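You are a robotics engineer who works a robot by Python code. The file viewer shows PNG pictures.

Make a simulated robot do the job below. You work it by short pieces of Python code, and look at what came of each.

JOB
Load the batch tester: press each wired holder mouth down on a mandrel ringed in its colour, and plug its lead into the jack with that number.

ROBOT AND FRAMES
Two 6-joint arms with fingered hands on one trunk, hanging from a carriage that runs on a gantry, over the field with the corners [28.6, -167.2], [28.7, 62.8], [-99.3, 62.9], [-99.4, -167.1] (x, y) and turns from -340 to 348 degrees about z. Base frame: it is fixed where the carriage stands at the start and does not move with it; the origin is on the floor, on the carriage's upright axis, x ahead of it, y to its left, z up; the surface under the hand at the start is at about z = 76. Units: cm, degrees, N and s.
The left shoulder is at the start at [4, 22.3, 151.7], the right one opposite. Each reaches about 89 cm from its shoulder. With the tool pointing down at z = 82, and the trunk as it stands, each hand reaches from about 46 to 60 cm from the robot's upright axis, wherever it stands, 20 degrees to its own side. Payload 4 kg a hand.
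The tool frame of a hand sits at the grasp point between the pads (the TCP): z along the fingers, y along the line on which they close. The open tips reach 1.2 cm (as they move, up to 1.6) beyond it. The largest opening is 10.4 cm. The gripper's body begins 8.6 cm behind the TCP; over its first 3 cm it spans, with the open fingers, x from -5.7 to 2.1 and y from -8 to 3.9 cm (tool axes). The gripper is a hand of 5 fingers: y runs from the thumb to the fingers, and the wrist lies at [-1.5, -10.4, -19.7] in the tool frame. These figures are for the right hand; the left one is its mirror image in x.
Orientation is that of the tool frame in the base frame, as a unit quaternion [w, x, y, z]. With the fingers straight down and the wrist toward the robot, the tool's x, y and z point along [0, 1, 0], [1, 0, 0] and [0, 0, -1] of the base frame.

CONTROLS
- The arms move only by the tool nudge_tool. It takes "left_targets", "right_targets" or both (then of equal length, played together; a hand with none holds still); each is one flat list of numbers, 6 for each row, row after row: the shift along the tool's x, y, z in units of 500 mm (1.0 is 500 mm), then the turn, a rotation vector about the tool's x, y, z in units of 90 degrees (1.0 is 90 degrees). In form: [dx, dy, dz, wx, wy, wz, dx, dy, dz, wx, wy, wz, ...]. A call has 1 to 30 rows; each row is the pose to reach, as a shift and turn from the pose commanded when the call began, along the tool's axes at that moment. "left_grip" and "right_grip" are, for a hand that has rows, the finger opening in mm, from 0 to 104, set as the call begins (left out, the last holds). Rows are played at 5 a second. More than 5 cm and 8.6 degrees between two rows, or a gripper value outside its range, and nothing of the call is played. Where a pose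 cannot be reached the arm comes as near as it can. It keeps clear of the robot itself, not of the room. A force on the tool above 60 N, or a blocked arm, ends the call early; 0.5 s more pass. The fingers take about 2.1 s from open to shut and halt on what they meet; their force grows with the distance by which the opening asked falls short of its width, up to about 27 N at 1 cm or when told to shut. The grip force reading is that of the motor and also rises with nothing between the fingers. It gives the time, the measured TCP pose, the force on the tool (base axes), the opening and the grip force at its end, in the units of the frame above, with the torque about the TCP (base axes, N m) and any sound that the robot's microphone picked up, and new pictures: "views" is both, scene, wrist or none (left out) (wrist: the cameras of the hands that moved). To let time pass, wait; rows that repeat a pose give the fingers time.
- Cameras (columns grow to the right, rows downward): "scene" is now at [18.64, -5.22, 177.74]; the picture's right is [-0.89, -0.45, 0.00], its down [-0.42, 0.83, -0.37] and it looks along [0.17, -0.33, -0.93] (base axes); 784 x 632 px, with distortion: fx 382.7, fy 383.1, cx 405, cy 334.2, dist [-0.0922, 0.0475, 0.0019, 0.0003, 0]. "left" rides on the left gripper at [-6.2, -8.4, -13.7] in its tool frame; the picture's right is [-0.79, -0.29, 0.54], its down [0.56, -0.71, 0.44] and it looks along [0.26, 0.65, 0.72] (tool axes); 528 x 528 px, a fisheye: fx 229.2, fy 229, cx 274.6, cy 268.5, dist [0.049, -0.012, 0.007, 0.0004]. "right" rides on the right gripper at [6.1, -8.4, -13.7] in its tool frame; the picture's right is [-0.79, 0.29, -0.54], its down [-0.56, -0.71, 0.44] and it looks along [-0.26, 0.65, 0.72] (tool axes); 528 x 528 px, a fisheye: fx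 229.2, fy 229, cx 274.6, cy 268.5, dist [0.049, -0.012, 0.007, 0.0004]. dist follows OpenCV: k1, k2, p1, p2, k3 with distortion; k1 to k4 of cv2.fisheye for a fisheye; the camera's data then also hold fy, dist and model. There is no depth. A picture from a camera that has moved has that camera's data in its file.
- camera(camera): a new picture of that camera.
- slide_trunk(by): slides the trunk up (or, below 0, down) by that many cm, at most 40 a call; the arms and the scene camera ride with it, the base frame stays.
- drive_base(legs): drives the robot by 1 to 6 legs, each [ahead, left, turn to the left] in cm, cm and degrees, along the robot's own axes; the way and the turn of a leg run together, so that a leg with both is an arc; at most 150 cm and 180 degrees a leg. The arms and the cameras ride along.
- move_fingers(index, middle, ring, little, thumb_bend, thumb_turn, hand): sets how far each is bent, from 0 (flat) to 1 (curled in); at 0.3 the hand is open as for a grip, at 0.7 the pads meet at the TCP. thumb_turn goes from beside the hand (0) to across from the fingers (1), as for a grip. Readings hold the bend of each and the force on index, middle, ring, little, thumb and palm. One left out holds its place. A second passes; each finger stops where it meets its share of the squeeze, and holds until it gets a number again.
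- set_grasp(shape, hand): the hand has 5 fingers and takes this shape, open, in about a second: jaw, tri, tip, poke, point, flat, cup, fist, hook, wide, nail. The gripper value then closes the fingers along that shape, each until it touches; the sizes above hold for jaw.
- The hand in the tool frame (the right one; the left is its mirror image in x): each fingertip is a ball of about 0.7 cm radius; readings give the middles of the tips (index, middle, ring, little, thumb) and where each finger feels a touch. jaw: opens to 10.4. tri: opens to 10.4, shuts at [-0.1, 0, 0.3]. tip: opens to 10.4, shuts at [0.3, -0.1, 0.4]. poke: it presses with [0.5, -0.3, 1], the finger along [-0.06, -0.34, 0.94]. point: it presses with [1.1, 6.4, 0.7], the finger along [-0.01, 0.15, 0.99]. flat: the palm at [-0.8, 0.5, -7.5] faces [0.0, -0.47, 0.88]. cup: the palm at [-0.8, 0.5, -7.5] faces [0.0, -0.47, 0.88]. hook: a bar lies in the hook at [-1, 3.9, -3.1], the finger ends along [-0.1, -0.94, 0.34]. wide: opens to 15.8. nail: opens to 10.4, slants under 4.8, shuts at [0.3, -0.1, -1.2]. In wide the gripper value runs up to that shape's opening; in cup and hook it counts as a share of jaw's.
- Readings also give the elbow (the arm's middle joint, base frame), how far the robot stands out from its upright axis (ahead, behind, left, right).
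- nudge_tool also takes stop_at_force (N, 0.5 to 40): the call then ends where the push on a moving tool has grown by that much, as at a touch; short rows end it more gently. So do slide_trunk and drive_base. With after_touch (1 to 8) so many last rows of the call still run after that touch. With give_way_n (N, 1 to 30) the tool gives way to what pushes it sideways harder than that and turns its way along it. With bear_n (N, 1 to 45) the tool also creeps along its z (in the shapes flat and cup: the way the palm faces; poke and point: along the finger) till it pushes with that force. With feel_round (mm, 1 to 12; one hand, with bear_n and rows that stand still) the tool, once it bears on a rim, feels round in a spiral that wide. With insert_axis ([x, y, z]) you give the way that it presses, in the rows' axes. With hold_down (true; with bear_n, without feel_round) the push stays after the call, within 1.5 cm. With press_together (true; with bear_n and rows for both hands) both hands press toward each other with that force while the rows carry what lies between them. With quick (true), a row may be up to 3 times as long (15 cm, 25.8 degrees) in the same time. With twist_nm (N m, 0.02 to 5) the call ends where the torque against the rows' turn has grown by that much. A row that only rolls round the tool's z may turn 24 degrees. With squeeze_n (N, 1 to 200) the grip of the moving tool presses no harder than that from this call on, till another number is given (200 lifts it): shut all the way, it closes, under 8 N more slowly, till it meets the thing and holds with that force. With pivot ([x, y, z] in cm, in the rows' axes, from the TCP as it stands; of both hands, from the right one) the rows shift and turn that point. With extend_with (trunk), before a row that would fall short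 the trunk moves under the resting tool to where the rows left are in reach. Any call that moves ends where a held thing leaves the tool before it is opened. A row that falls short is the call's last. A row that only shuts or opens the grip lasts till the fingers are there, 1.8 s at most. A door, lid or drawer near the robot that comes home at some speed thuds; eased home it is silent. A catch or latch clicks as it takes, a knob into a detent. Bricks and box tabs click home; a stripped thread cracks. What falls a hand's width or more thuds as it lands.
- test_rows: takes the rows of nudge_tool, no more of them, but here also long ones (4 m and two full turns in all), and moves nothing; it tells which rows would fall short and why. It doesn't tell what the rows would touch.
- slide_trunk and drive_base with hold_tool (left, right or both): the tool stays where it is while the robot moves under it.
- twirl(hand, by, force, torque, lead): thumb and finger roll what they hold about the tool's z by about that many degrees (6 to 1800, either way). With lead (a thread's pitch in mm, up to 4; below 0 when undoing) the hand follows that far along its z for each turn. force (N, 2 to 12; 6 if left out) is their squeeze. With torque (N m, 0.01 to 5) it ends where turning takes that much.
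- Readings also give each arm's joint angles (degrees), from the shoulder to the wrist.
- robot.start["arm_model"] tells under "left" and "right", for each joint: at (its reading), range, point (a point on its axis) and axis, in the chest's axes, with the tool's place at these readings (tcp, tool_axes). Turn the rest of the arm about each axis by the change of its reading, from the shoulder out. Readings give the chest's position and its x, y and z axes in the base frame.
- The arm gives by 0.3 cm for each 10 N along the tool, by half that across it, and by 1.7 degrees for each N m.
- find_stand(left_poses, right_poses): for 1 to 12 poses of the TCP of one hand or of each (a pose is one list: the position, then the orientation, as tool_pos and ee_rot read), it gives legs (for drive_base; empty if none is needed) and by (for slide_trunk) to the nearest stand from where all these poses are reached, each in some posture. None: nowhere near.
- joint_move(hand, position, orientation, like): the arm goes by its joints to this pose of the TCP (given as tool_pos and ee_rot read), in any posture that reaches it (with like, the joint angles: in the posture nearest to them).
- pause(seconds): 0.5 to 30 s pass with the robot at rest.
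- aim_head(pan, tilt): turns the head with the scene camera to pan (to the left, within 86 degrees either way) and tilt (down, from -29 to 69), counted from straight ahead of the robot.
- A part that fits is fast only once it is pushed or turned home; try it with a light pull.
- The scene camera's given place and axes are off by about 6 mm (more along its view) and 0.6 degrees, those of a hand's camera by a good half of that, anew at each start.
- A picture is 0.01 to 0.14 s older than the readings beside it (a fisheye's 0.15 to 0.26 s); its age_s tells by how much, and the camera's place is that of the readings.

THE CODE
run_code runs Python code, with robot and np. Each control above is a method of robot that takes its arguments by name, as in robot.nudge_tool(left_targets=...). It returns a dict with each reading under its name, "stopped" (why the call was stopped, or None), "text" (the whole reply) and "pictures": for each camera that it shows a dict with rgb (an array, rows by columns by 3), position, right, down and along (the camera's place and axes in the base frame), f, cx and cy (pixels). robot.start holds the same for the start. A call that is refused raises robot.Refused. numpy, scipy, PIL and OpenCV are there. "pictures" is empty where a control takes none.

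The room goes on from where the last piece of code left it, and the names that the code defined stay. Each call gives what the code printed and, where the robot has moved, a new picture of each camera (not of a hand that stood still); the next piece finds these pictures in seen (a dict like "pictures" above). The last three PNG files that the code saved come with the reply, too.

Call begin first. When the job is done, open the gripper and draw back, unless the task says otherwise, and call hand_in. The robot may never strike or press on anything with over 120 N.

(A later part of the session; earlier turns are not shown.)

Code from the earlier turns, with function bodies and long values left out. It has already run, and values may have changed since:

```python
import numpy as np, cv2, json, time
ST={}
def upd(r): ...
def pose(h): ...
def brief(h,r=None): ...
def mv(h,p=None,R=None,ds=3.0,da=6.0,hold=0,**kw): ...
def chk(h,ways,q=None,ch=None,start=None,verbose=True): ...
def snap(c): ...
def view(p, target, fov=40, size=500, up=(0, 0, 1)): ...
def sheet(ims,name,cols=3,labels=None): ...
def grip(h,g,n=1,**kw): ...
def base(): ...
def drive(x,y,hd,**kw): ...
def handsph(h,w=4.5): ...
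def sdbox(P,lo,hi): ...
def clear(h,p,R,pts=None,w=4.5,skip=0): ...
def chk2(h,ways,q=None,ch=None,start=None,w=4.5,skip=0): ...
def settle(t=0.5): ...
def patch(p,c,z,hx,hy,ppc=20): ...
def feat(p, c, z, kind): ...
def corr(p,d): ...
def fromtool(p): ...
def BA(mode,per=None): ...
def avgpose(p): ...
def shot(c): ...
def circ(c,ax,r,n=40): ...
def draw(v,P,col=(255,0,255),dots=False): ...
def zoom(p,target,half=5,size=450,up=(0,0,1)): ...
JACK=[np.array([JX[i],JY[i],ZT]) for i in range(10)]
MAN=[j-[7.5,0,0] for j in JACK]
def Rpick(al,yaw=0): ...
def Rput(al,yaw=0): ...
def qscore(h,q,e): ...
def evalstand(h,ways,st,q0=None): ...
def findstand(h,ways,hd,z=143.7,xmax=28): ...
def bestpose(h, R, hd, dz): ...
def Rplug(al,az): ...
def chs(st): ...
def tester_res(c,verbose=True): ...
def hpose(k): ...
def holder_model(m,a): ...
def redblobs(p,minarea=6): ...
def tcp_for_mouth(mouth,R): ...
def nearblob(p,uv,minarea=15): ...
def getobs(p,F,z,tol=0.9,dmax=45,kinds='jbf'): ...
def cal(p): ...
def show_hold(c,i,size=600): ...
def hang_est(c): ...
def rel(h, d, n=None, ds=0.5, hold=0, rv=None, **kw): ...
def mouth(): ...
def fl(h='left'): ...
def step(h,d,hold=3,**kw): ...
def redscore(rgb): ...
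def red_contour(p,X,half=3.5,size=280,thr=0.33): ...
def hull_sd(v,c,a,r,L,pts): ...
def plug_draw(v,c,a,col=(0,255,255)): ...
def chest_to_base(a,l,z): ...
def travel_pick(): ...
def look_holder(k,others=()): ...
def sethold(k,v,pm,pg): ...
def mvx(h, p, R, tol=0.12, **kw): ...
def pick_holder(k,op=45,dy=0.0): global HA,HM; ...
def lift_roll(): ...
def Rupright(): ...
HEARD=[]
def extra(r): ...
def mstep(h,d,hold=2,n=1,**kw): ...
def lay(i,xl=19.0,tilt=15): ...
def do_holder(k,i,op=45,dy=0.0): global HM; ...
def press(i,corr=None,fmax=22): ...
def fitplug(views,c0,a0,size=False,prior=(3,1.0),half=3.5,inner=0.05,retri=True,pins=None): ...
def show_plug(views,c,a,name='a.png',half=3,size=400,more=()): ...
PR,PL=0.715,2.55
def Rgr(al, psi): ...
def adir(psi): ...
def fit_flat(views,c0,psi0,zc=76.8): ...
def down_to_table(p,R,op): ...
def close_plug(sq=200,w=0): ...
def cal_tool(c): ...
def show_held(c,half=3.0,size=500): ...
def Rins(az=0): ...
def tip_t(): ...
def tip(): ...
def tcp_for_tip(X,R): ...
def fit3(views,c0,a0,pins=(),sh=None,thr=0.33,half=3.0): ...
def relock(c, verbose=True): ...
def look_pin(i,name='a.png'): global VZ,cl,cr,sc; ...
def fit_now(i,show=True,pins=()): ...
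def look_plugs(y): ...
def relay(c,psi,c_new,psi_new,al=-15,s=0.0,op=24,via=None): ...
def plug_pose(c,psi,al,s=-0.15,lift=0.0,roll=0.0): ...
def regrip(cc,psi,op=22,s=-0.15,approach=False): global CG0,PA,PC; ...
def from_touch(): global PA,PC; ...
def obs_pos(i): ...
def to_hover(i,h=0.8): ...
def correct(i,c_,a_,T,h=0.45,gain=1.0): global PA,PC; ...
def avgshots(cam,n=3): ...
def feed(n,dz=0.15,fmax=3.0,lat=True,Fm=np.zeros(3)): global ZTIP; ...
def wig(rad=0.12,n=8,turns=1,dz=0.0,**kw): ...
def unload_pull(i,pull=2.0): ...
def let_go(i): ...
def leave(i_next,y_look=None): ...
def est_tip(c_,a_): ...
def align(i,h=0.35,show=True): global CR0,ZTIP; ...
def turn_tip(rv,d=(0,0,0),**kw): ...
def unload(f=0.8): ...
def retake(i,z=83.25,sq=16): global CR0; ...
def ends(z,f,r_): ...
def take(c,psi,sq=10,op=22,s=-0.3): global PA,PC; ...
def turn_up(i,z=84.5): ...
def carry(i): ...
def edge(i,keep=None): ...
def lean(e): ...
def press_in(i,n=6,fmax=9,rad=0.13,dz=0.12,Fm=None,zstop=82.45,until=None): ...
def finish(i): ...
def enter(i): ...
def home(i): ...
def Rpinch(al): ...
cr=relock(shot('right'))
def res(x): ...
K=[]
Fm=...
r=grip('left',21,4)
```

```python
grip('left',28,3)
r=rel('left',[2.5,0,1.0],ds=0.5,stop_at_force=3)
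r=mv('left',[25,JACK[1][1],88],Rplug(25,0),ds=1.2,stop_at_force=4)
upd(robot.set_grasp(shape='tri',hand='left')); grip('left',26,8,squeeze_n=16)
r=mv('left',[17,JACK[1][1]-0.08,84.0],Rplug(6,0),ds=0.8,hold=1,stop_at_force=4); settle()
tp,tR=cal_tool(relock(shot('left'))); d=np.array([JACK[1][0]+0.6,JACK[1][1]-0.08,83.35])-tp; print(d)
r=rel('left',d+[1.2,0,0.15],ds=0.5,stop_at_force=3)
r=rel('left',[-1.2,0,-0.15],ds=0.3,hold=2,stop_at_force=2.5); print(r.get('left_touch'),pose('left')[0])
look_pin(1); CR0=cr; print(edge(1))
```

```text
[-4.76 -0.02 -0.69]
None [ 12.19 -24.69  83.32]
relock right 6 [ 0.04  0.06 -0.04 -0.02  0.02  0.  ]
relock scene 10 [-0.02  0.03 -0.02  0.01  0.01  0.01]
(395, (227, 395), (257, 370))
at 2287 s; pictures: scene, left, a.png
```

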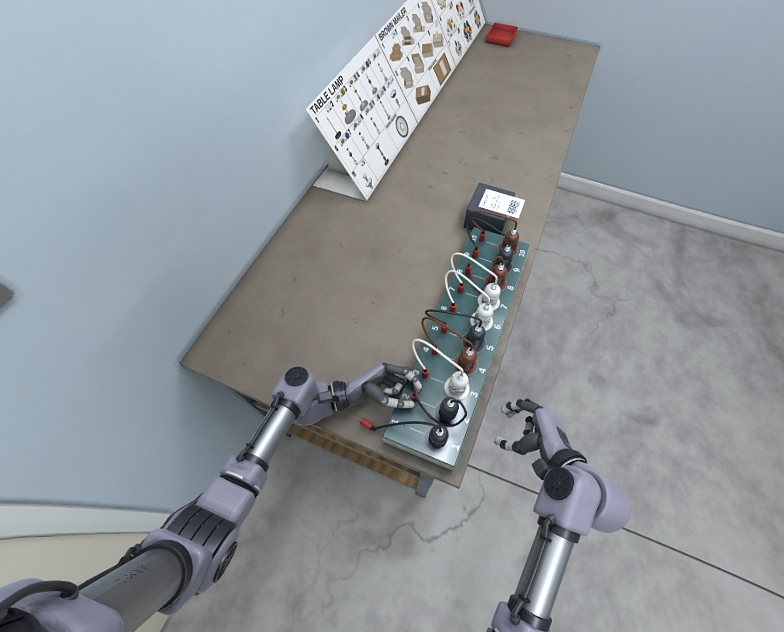

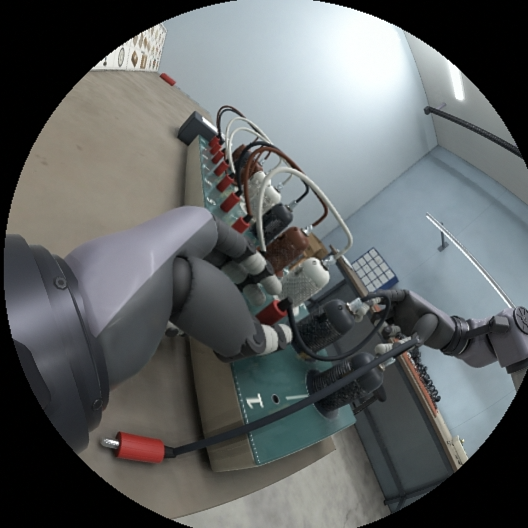

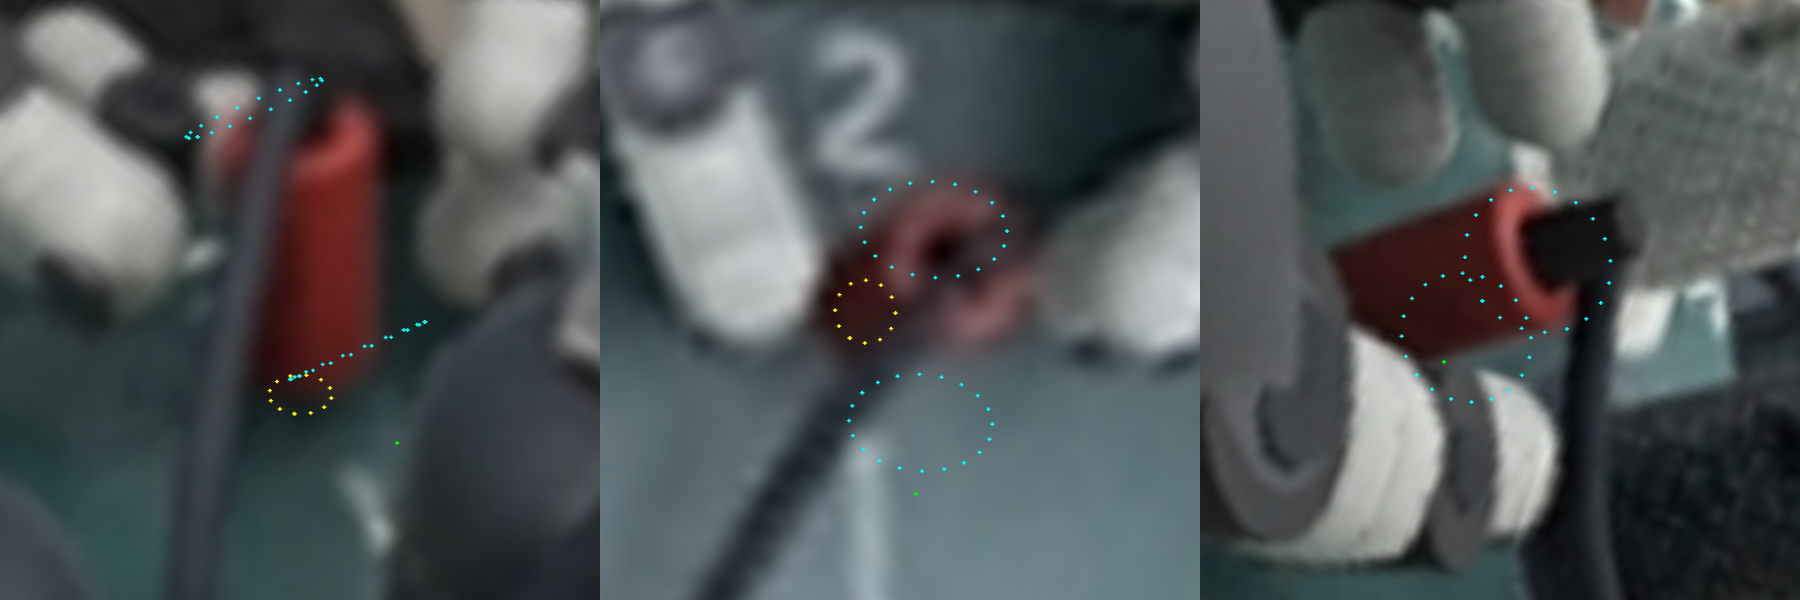

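```python
PC=np.array([0.5,-0.1,0.35]); PA=np.array([0.995,0,0.1])
def lean(e):
    if e[1] is None or e[2] is None or not(115<e[1][1]-e[1][0]<160): return None
    if 120<e[2][1]-e[2][0]<160: return np.mean(e[1])-np.mean(e[2])
    if 95<e[2][1]-e[2][0]<=120: return np.mean(e[1])-(e[2][1]-67)
def home2(i,first_close=False):
    ok=False
    for rep in range(2):
        if rep==0 and first_close:
            if not close_plug(16): return False
        elif not retake(i,z=83.3): return False
        for k in range(3):
            Fm,r=mstep('left',[-0.07*(k>0),0,-0.03],hold=4); print(Fm,edge(i))
            if Fm[0]>0.6: break
        ok=press_in(i,9,fmax=11,Fm=np.array([0.5,Fm[1],Fm[2]]),zstop=82.55); print('snap',ok)
        if ok: finish(i); break
        if ST['stopped']: break
    return ok
rel('left',[0.08,0,0],n=1,hold=1)
print(home2(1,True))
```

```text
closed w 1.04 touch [[-0.78, 0.79, 0.36], [1.0, 0.74, 0.35], None, None, [0.0, -0.65, 0.39]] ff [7.7, 7.3, 0.0, 0.0, 14.4, 0.0] F [0.3, -0.16, -0.1] tips [[-0.66, 1.24, 0.43], [0.99, 1.25, 0.38], [0.01, -1.14, 0.21]]
[ 0.69 -0.27  0.16] (395, (238, 369), (261, 374))
[ 12.39 -24.69  83.19] [-0.35 -1.03  3.04] ff [7.8, 6.6, 0.1, 13.8] tz [0.41, 0.47, 0.41] edge 393 lean 5.5
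[ 12.39 -24.91  83.28] [ 1.07 -0.94  5.56] ff [7.7, 7.4, 0.0, 14.5] tz [0.36, 0.59, 0.39] edge 399 lean 5.5
[ 12.4  -24.89  83.25] [ 1.32 -0.62  6.22] ff [7.6, 7.7, 0.0, 15.1] tz [0.42, 0.47, 0.43] edge 402 lean 0.5
[ 12.44 -24.86  83.24] [ 0.79 -0.63  6.74] ff [6.9, 7.7, 0.0, 14.7] tz [0.39, 0.48, 0.4] edge 406 lean -2.0
[ 12.48 -24.75  83.09] [ 1.29 -0.12 10.06] ff [7.0, 7.8, 0.0, 14.8] tz [0.43, 0.55, 0.38] edge 410 lean -6.5
[ 12.36 -24.82  83.  ] [ 0.06 -1.08  7.75] ff [7.1, 7.5, 0.1, 14.5] tz [0.48, 0.54, 0.42] edge 413 lean -3.5
   > heard snap
[ 12.41 -24.78  82.8 ] [-0.11 -0.08  6.04] ff [6.7, 7.5, 0.1, 14.8] tz [0.42, 0.53, 0.41] edge 425 lean -9.5
snap True
bottom [ 12.4  -24.79  82.78] [0.48 0.75 8.98] 427
bottom [ 12.41 -24.79  82.75] [-0.13  1.19 11.52] 424
   [ 12.38 -24.72  82.66] [-0.32 -1.32  6.34]
   [ 12.38 -24.71  82.69] [ 0.39 -0.71  3.51]
   [ 12.4  -24.81  82.72] [ 0.5  -1.32  0.59]
   [ 12.46 -24.63  82.93] [-0.24 -1.17 -0.21]
   [ 12.45 -24.66  82.98] [-0.47 -0.56 -2.52]
  after pull (421, (228, 361), (258, 378)) [-0.19  0.16  0.02] (416, (239, 372), (269, 381))
pressed back [-0.22 -0.28  4.51] 419
relock right 6 [-0.02  0.15 -0.04 -0.04  0.    0.02]
relock scene 11 [-0.01  0.04  0.01  0.02  0.01  0.  ]
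True
at 2332 s; pictures: scene, left, b.png, a.png
```

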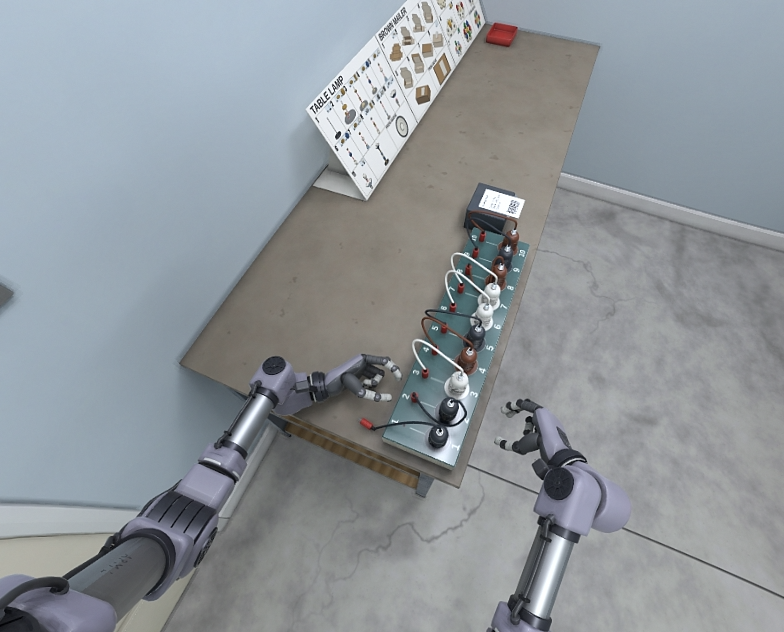

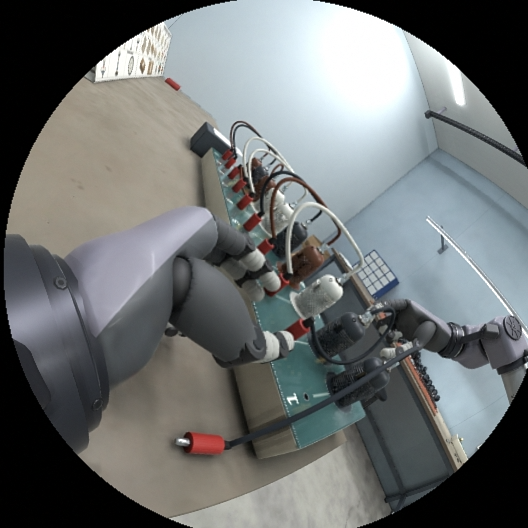

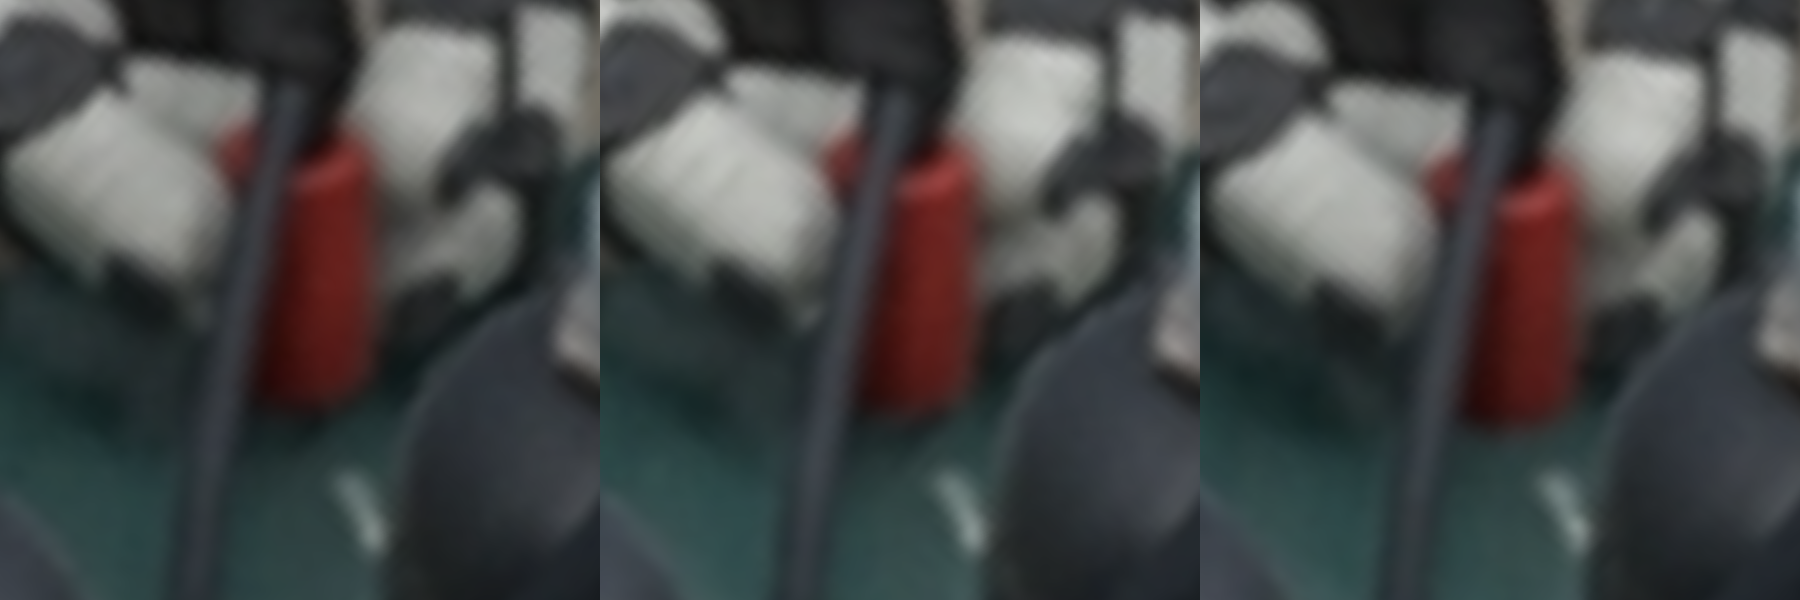

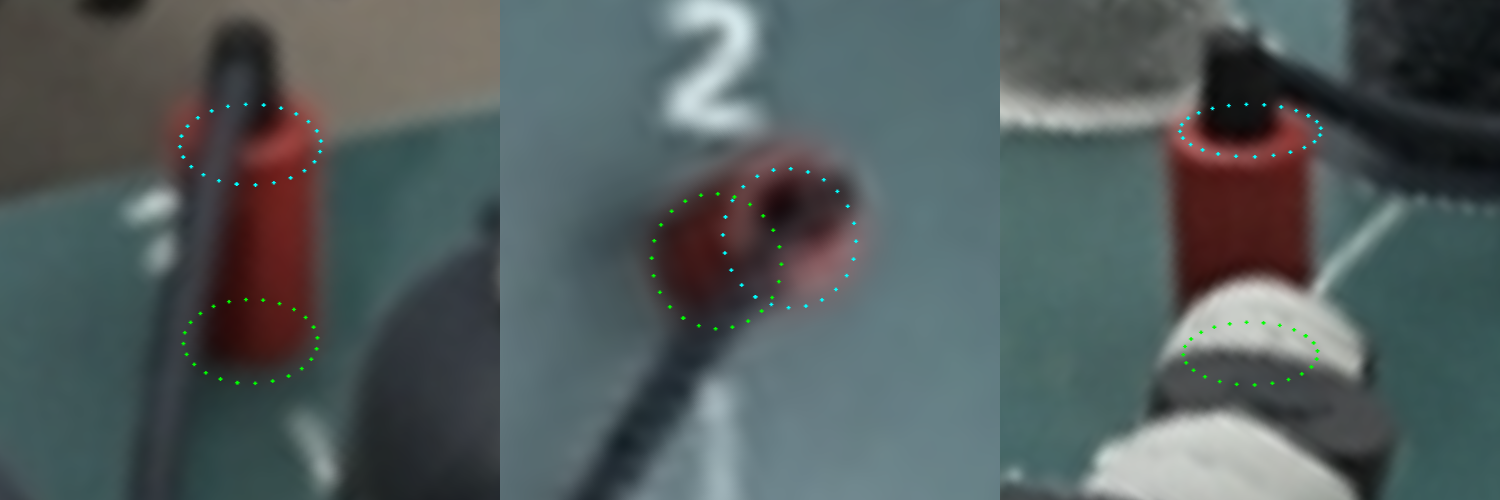

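```python
if leave(0):
    Vs=look_plugs(-16)
    c1,psi1,e=fit_flat(Vs,(19.7,-16.5),-3); print(c1,psi1,e)
    show_plug(Vs,c1,adir(psi1),more=[zoom(v,[16,-18,79],10,400) for v in Vs])
```

```text
base [ -7.9  25.2 -89.7]
[ 19.84 -16.73  76.8 ] -10.520764757434423 0.015907698525870376
at 2349 s; pictures: scene, right, left, a.png
```

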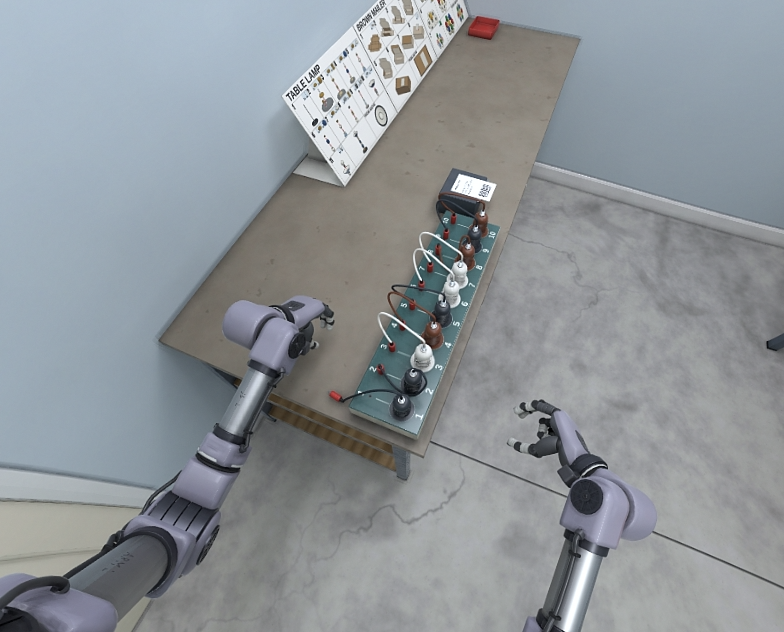

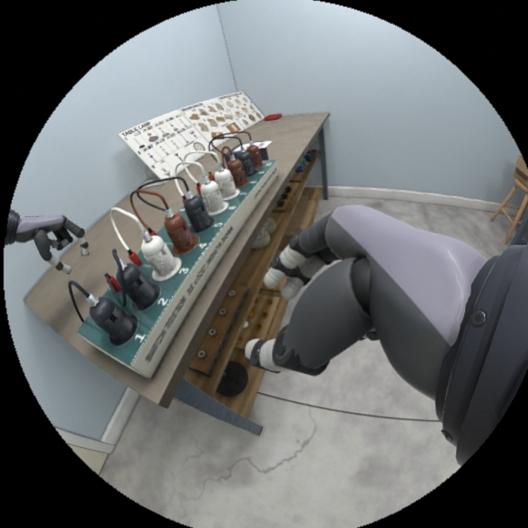

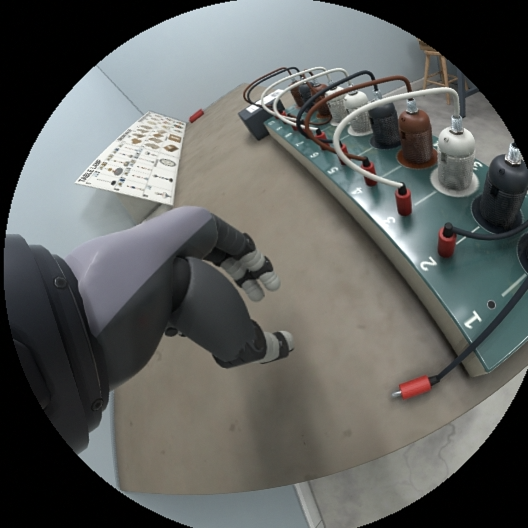

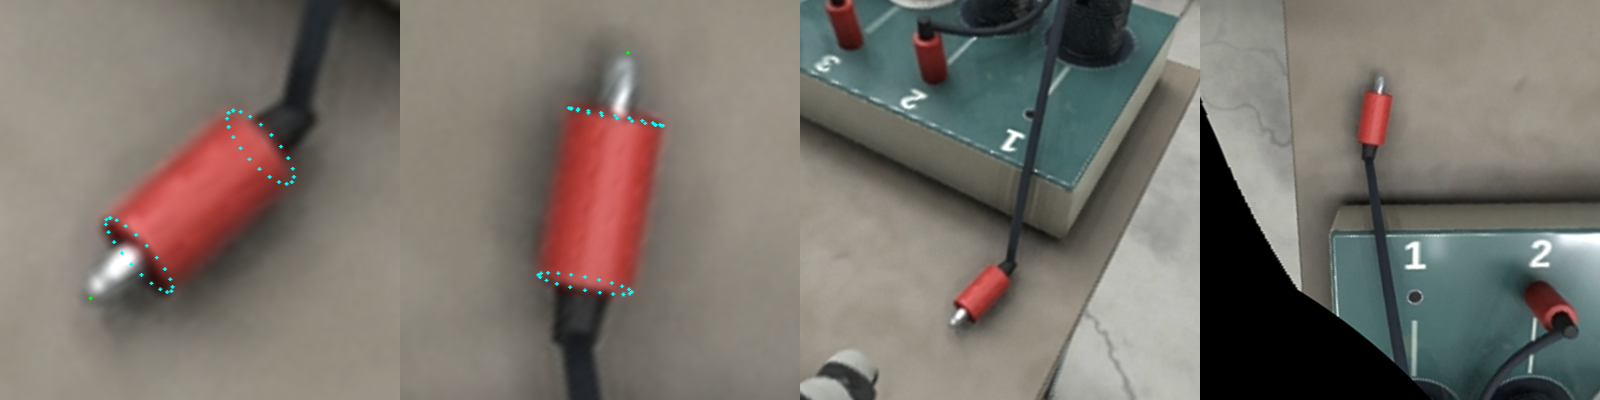

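```python
if take(c1,psi1+2): print(carry(0))
```

```text
table touch dz -0.05 [-0.42  0.18  2.48] [None, None, None, None, [-0.3, -2.2, 1.25]]
closed w 0.86 touch [[-0.56, 0.57, 0.6], [1.03, 0.59, 0.54], None, None, [0.03, -0.93, 0.36]] ff [7.3, 3.2, 0.0, 0.0, 10.5, 0.0] F [-0.07, 0.4, 3.06] tips [[-0.6, 1.01, 0.46], [0.92, 1.09, 0.28], [0.15, -1.39, 0.29]]
lifted [[-0.56, 0.53, 0.47], [1.05, 0.53, 0.45], None, None, [0.0, -0.92, 0.36]] [6.3, 3.2, 0.1, 0.0, 9.6, 0.1]
hover [0.05 0.07 0.84] [[-0.55, 0.47, 0.54], [1.13, 0.49, 0.62], None, None, [-0.05, -0.89, 0.38]] [7.6, 2.5, 0.0, 0.1, 10.1, 0.1]
relock right 5 [-0.    0.02 -0.   -0.01  0.    0.  ]
relock scene 12 [ 0.02 -0.01  0.07 -0.01 -0.03 -0.04]
centre [ 11.64 -18.57  83.85] axis [ 0.05 -0.14 -0.99] tip-jack [-0.02 -0.27  0.64] sd [0.06 0.04 0.06 0.05 0.03] shifts [ 0.   -0.    0.01 -0.01  0.03  0.01] in tool [ 0.66 -0.07  0.71] [0.99 0.13 0.02]
tip est [-0.33 -0.11  0.61] axis [ 0.02 -0.1  -0.99] move [ 0.33  0.11 -0.16]
relock right 5 [-0.    0.02 -0.   -0.01  0.    0.  ]
relock scene 12 [ 0.02 -0.    0.08 -0.01 -0.03 -0.04]
centre [ 12.09 -18.48  83.61] axis [-0.02 -0.07 -1.  ] tip-jack [ 0.26 -0.01  0.37] sd [0.06 0.04 0.06 0.06 0.03] shifts [ 0.    0.    0.01 -0.01  0.03  0.01] in tool [ 0.68 -0.22  0.64] [0.99 0.06 0.09]
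tip est [0.14 0.07 0.37] axis [-0.   -0.05 -1.  ] move [-0.14 -0.07 -0.07]
True
at 2378 s; pictures: scene, right, left, a.png
```

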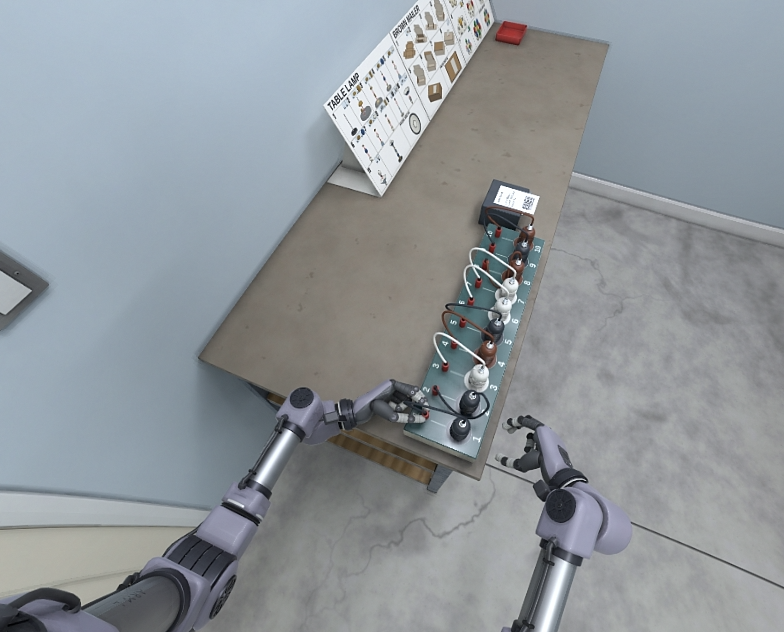

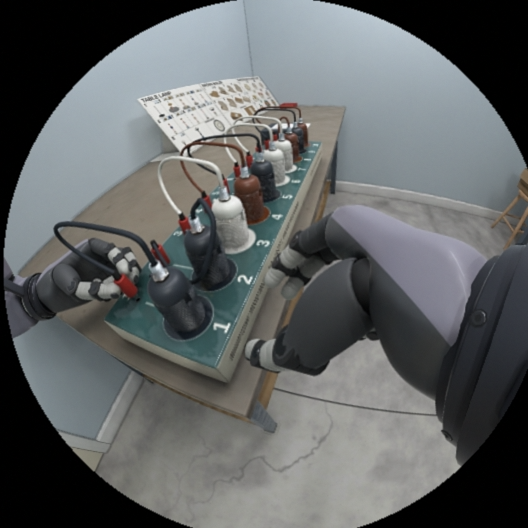

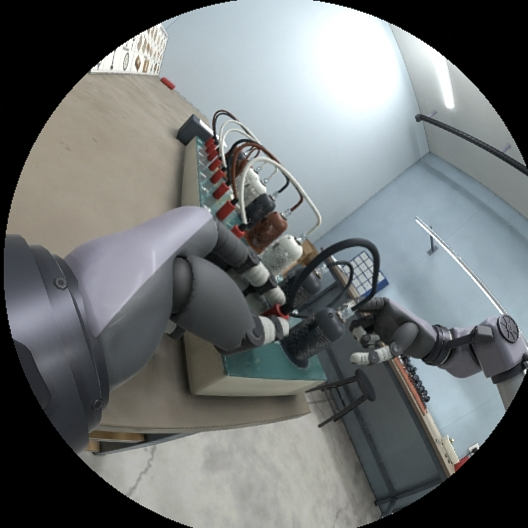

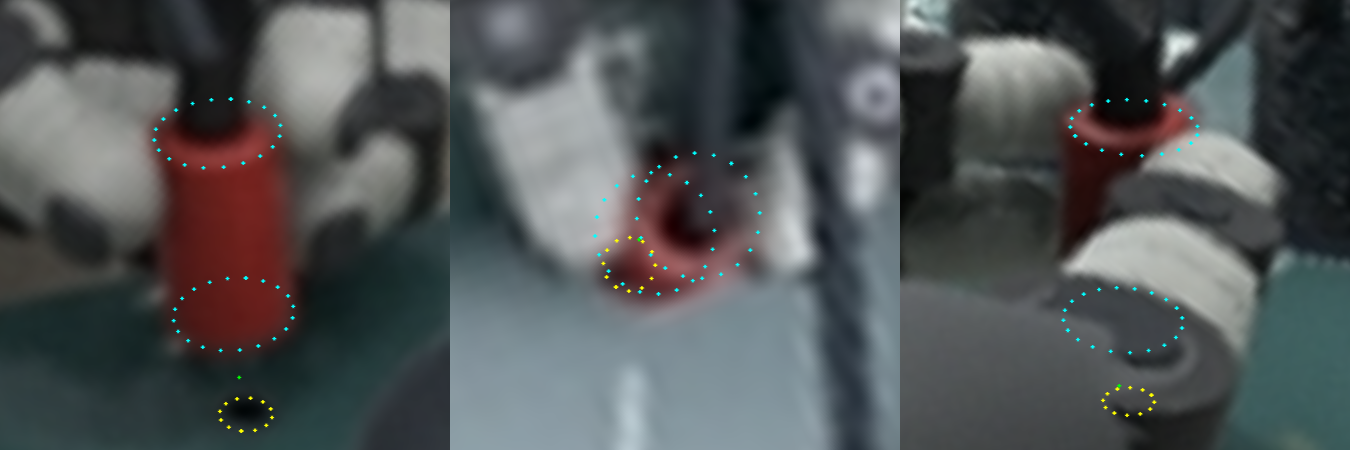

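```python
r=turn_tip([3.5,0,0],[0.07,0,0],stop_at_force=3)
ok=enter(0); print(ok)
```

```text
(331, (228, 374), (246, 385))
dy 0.145 (331, (213, 360), (229, 373))
cmd 0.18 tcp z 84.08 F [-0.16 -0.17 -0.63] T [-0.02, -0.01, 0.02] ff [6.7, 2.9, 0.1, 0.0, 9.7] tz [0.58, 0.6, 0.48]
cmd 0.06 tcp z 84.02 F [-0.05 -0.21 -0.2 ] T [0.02, 0.02, -0.01] ff [6.7, 2.9, 0.0, 0.0, 9.7] tz [0.49, 0.63, 0.52]
cmd -0.06 tcp z 83.95 F [ 0.25 -0.11 -0.52] T [0.0, 0.01, 0.02] ff [7.2, 2.7, 0.1, 0.0, 9.9] tz [0.44, 0.54, 0.46]
cmd -0.18 tcp z 83.85 F [-0.12 -0.1  -0.31] T [0.0, 0.0, 0.02] ff [6.5, 3.1, 0.0, 0.0, 9.9] tz [0.54, 0.47, 0.37]
cmd -0.30 tcp z 83.83 F [ 0.51 -0.76  1.24] T [0.0, -0.03, 0.01] ff [6.7, 3.4, 0.0, 0.0, 9.6] tz [0.45, 0.64, 0.39]
cmd -0.42 tcp z 83.66 F [0.29 0.03 2.48] T [0.0, -0.02, 0.0] ff [6.9, 3.1, 0.0, 0.0, 9.8] tz [0.51, 0.58, 0.43]
[ 12.64 -18.92  83.54] [0.52 0.03 1.28] ff [7.5, 2.4, 0.1, 9.6] tz [0.55, 0.6, 0.49] edge 382 lean 3.0
[ 12.58 -18.82  83.45] [ 0.67 -0.31  3.49] ff [7.1, 3.0, 0.1, 10.0] tz [0.46, 0.48, 0.44] edge 392 lean -5.0
entered? (393, (219, 362), (225, 365)) 83.45
True
at 2392 s; pictures: scene, left, b.png
```

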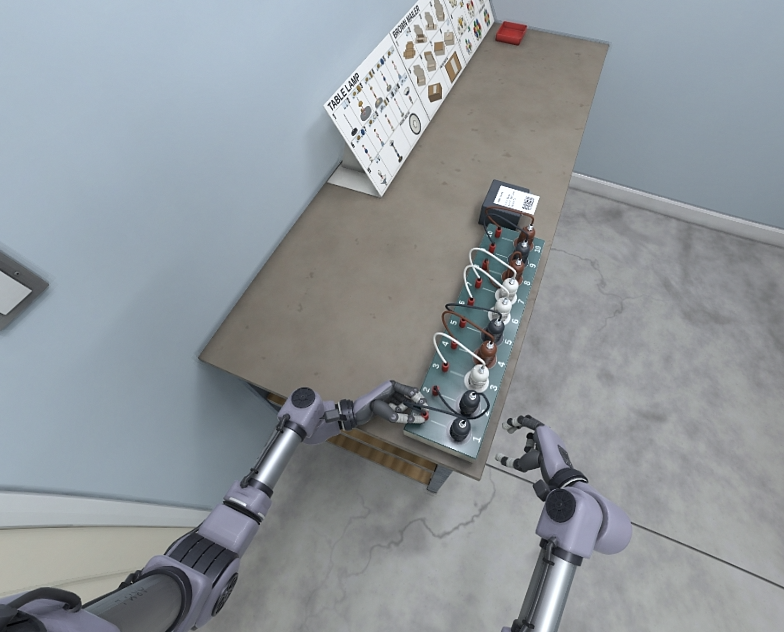

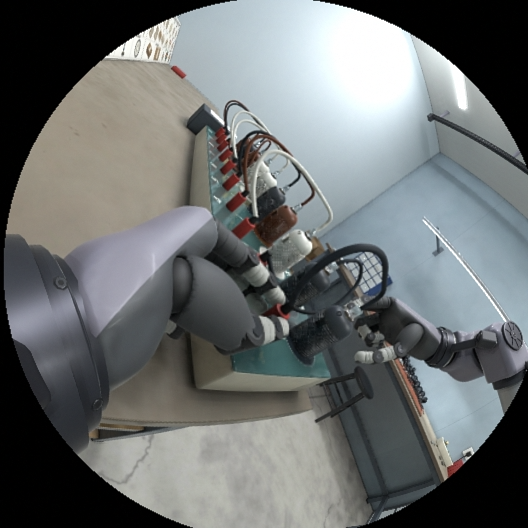

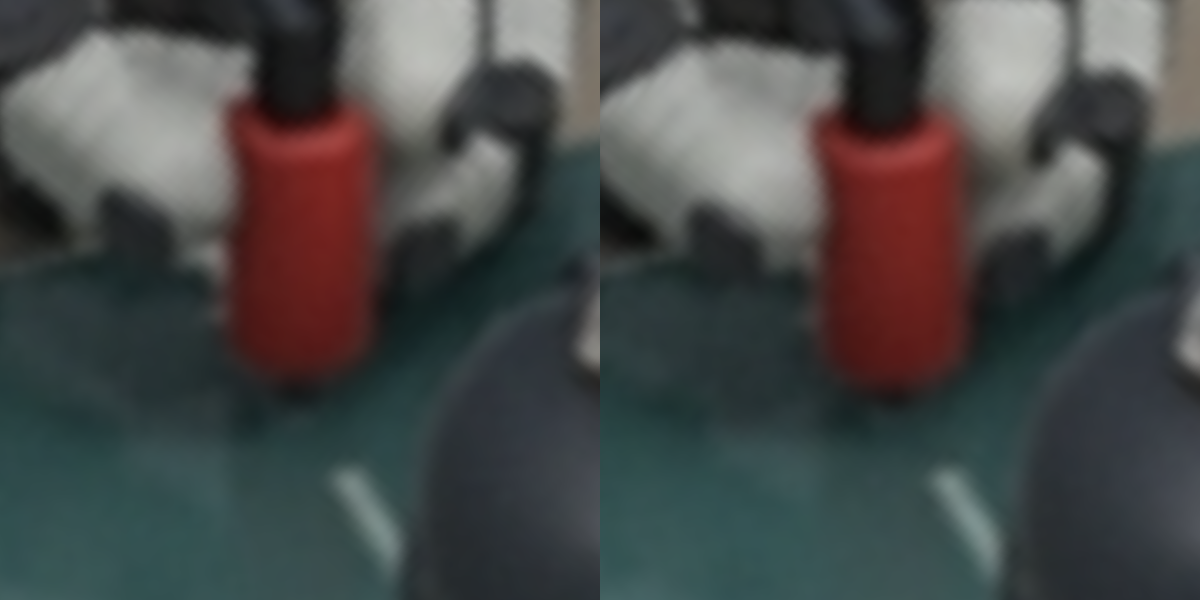

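```python
print(home(0))
```

```text
[ 12.54 -18.82  83.34] [1.33 0.79 6.47] ff [7.3, 2.6, 0.0, 10.6] tz [0.47, 0.48, 0.39] edge 399 lean -3.0
unloaded [0.57 0.75 0.64] (399, (211, 357), (225, 365))
free (399, (217, 388), (230, 366)) None
retake move [-0.25  0.01 -0.17] [-2.34 -2.33 -0.25]
(398, (219, 391), (230, 370))
closed w 1.01 touch [[-0.63, 0.7, 0.35], [0.97, 0.57, 0.5], None, None, [0.03, -0.79, 0.39]] ff [7.1, 7.2, 0.2, 0.0, 13.8, 0.1] F [0.3, -0.27, 0.14] tips [[-0.67, 1.15, 0.38], [0.97, 1.1, 0.35], [0.04, -1.32, 0.13]]
[ 0.2  -0.4   0.04] (398, (226, 367), (230, 372))
[ 0.66 -0.43  0.19] (400, (229, 370), (232, 372))
[ 12.22 -18.71  83.21] [ 1.33 -2.02  2.78] ff [7.8, 8.3, 0.1, 13.7] tz [0.41, 0.54, 0.51] edge 403 lean 3.0
[ 12.2  -18.76  83.17] [ 0.97 -0.06  5.24] ff [8.0, 7.5, 0.0, 14.9] tz [0.38, 0.52, 0.4] edge 405 lean 3.0
[ 12.37 -18.82  83.11] [ 1.24 -1.3   7.38] ff [8.1, 7.9, 0.0, 14.9] tz [0.49, 0.51, 0.39] edge 410 lean 5.0
[ 12.43 -18.92  83.23] [ 0.75 -0.86  7.9 ] ff [7.5, 7.3, 0.0, 14.2] tz [0.42, 0.49, 0.44] edge 411 lean 0.0
[ 12.38 -18.79  82.99] [ 1.25 -1.06  5.61] ff [7.4, 8.5, 0.0, 14.2] tz [0.37, 0.48, 0.4] edge 425 lean -3.0
   > heard snap
[ 12.42 -18.87  82.88] [ 0.12 -0.95  7.92] ff [7.3, 7.6, 0.0, 13.9] tz [0.48, 0.49, 0.4] edge 426 lean -5.5
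snap True
bottom [ 12.41 -18.91  82.84] [ 0.88 -0.1   7.66] 426
bottom [ 12.4  -18.71  82.72] [ 0.78 -0.11  8.2 ] 430
bottom [ 12.4  -18.71  82.7 ] [ 0.31 -0.57  9.54] 431
   [ 12.41 -18.71  82.73] [-0.58 -0.41  6.27]
   [ 12.39 -18.7   82.76] [ 0.14 -0.41  4.46]
   [ 12.37 -18.72  82.85] [ 0.07 -1.49  0.05]
   [ 12.38 -18.7   82.88] [ 0.74 -0.63  0.01]
   [ 12.33 -18.54  82.83] [-0.06 -0.78  0.05]
   [ 12.33 -18.57  82.87] [-0.6  -0.28 -2.33]
  after pull (424, (224, 363), (233, 372)) [-0.79 -1.12 -0.19] (421, (219, 356), (226, 368))
pressed back [-0.43 -0.83  4.35] 424
relock right 5 [-0.05  0.02 -0.03  0.01 -0.02 -0.01]
relock scene 14 [ 0.03  0.01  0.08 -0.01 -0.03 -0.06]
True
at 2444 s; pictures: scene, left, b.png, a.png
```

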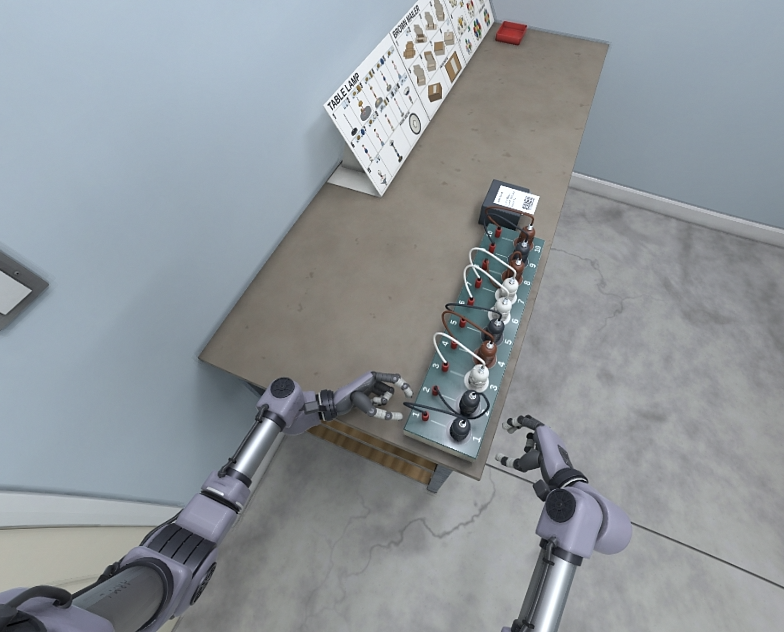

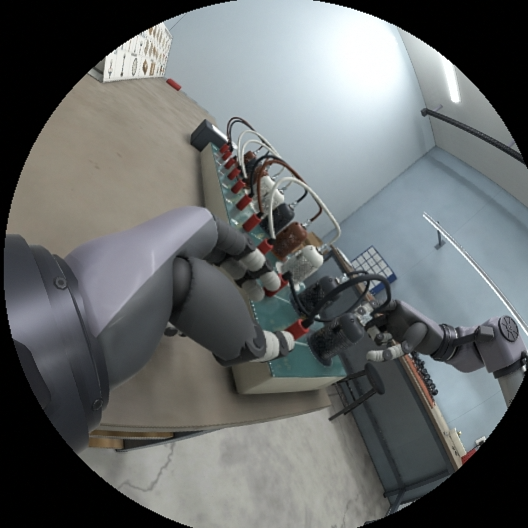

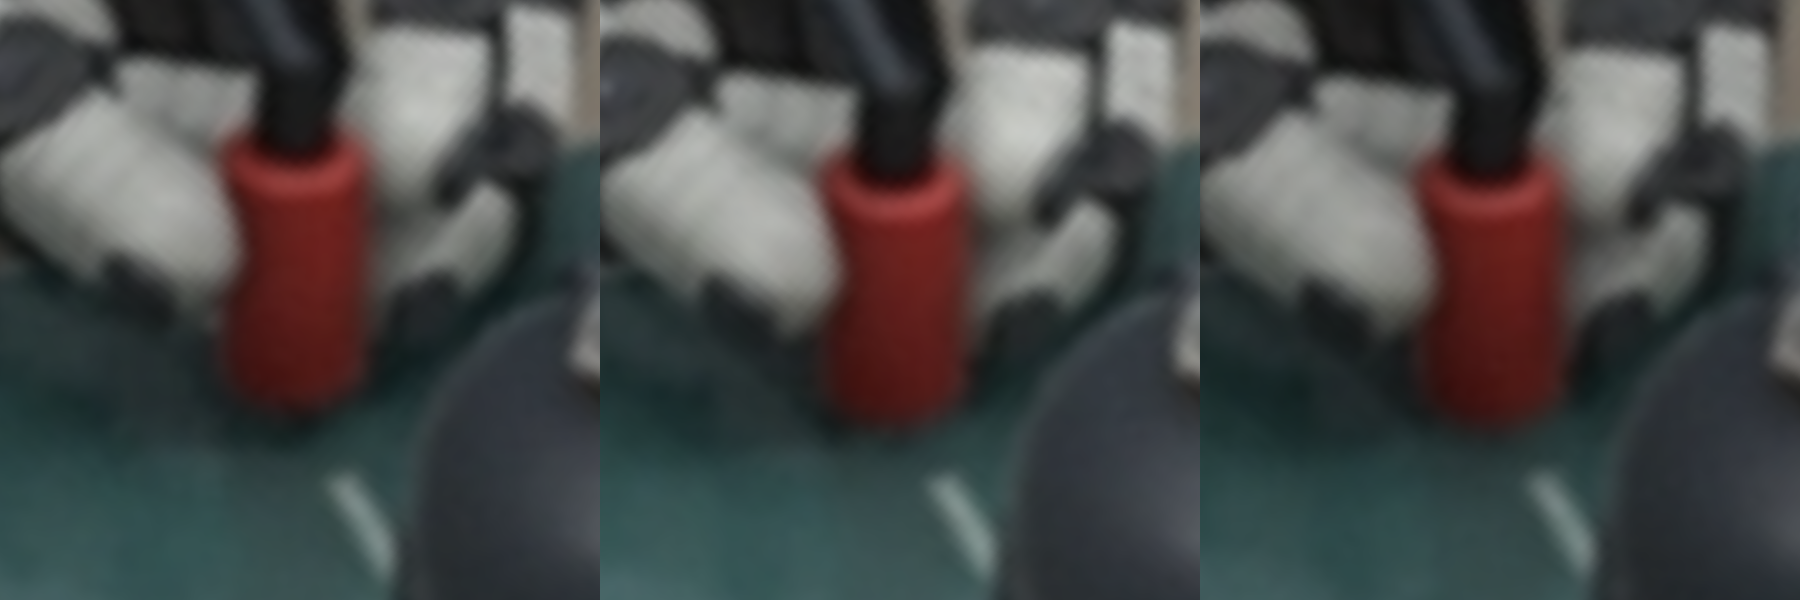

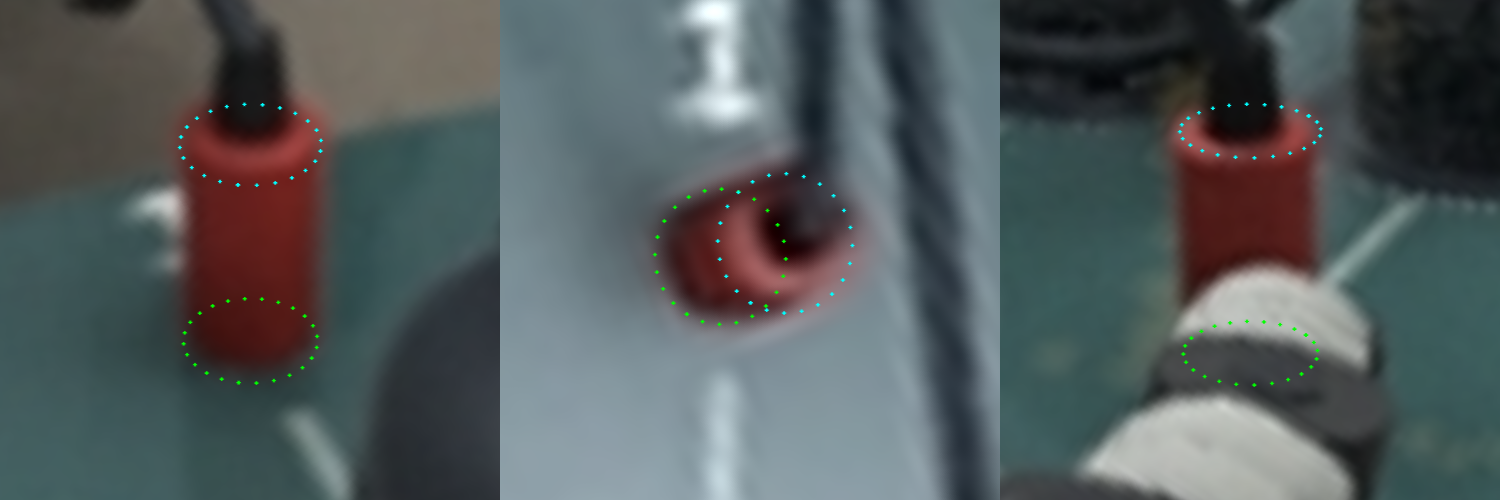

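```python
print([h for h in HEARD])
mv('right',pose('right')[0]+[-2,0,2],Rput(45),ds=1.5)
p,R=pose('left'); r=mv('left',[23.5,p[1],85],Rplug(6,0),ds=1.0,stop_at_force=4)
bx,by,bh=base(); r=upd(robot.drive_base(legs=[[0,float(-3-bx),0]],hold_tool='left')); extra(r)
r=mv('left',[23.5,JACK[0][1]-7,85],Rplug(6,0),ds=1.0,stop_at_force=4)
b0=base(); CL=[];CRR=[];SC=[]
for i in range(10):
    if i:
        r=drive(b0[0],b0[1]-6.005*i,-90)
        if r['stopped']: break
    settle(); CL.append(relock(shot('left'),False)); CRR.append(relock(shot('right'),False)); SC.append(relock(shot('scene'),False))
oo=[]
for i,c in enumerate(CL):
    v=zoom(c,JACK[i]+[0,0,1.5],2.6,360)
    for zz,col in((0,(0,255,0)),(PL,(0,255,255))): draw(v,circ(JACK[i]+[0.12,0,zz],[0,0,1],PR,16),col,True)
    oo.append(v)
sheet(oo,'a.png',5)
sheet([zoom(c,MAN[i]+[0,0,3],5,360) for i,c in enumerate(CRR)],'b.png',5)
```

```text
[(298.7, 'snap'), (387.6, 'snap'), (459.2, 'snap'), (527.3, 'snap'), (596.8, 'snap'), (665.1, 'snap'), (735.9, 'snap'), (807.1, 'snap'), (901.4, 'snap'), (1192.7, 'snap'), (1339.1, 'snap'), (1490.6, 'snap'), (1598.8, 'snap'), (1730.3, 'snap'), (1878.8, 'snap'), (2031.0, 'snap'), (2148.0, 'snap'), (2308.1, 'snap'), (2420.4, 'snap')]
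base [ -3.2  19.3 -89.6]
base [ -3.3  13.2 -89.6]
base [ -3.3   7.5 -89.6]
base [ -3.    1.3 -89.5]
base [ -3.5  -4.6 -89.5]
base [ -3.1 -10.6 -89.5]
base [ -3.3 -16.8 -89.5]
base [ -3.2 -22.7 -89.5]
base [ -3.3 -28.8 -89.5]
at 2471 s; pictures: scene, right, left, a.png, b.png
```

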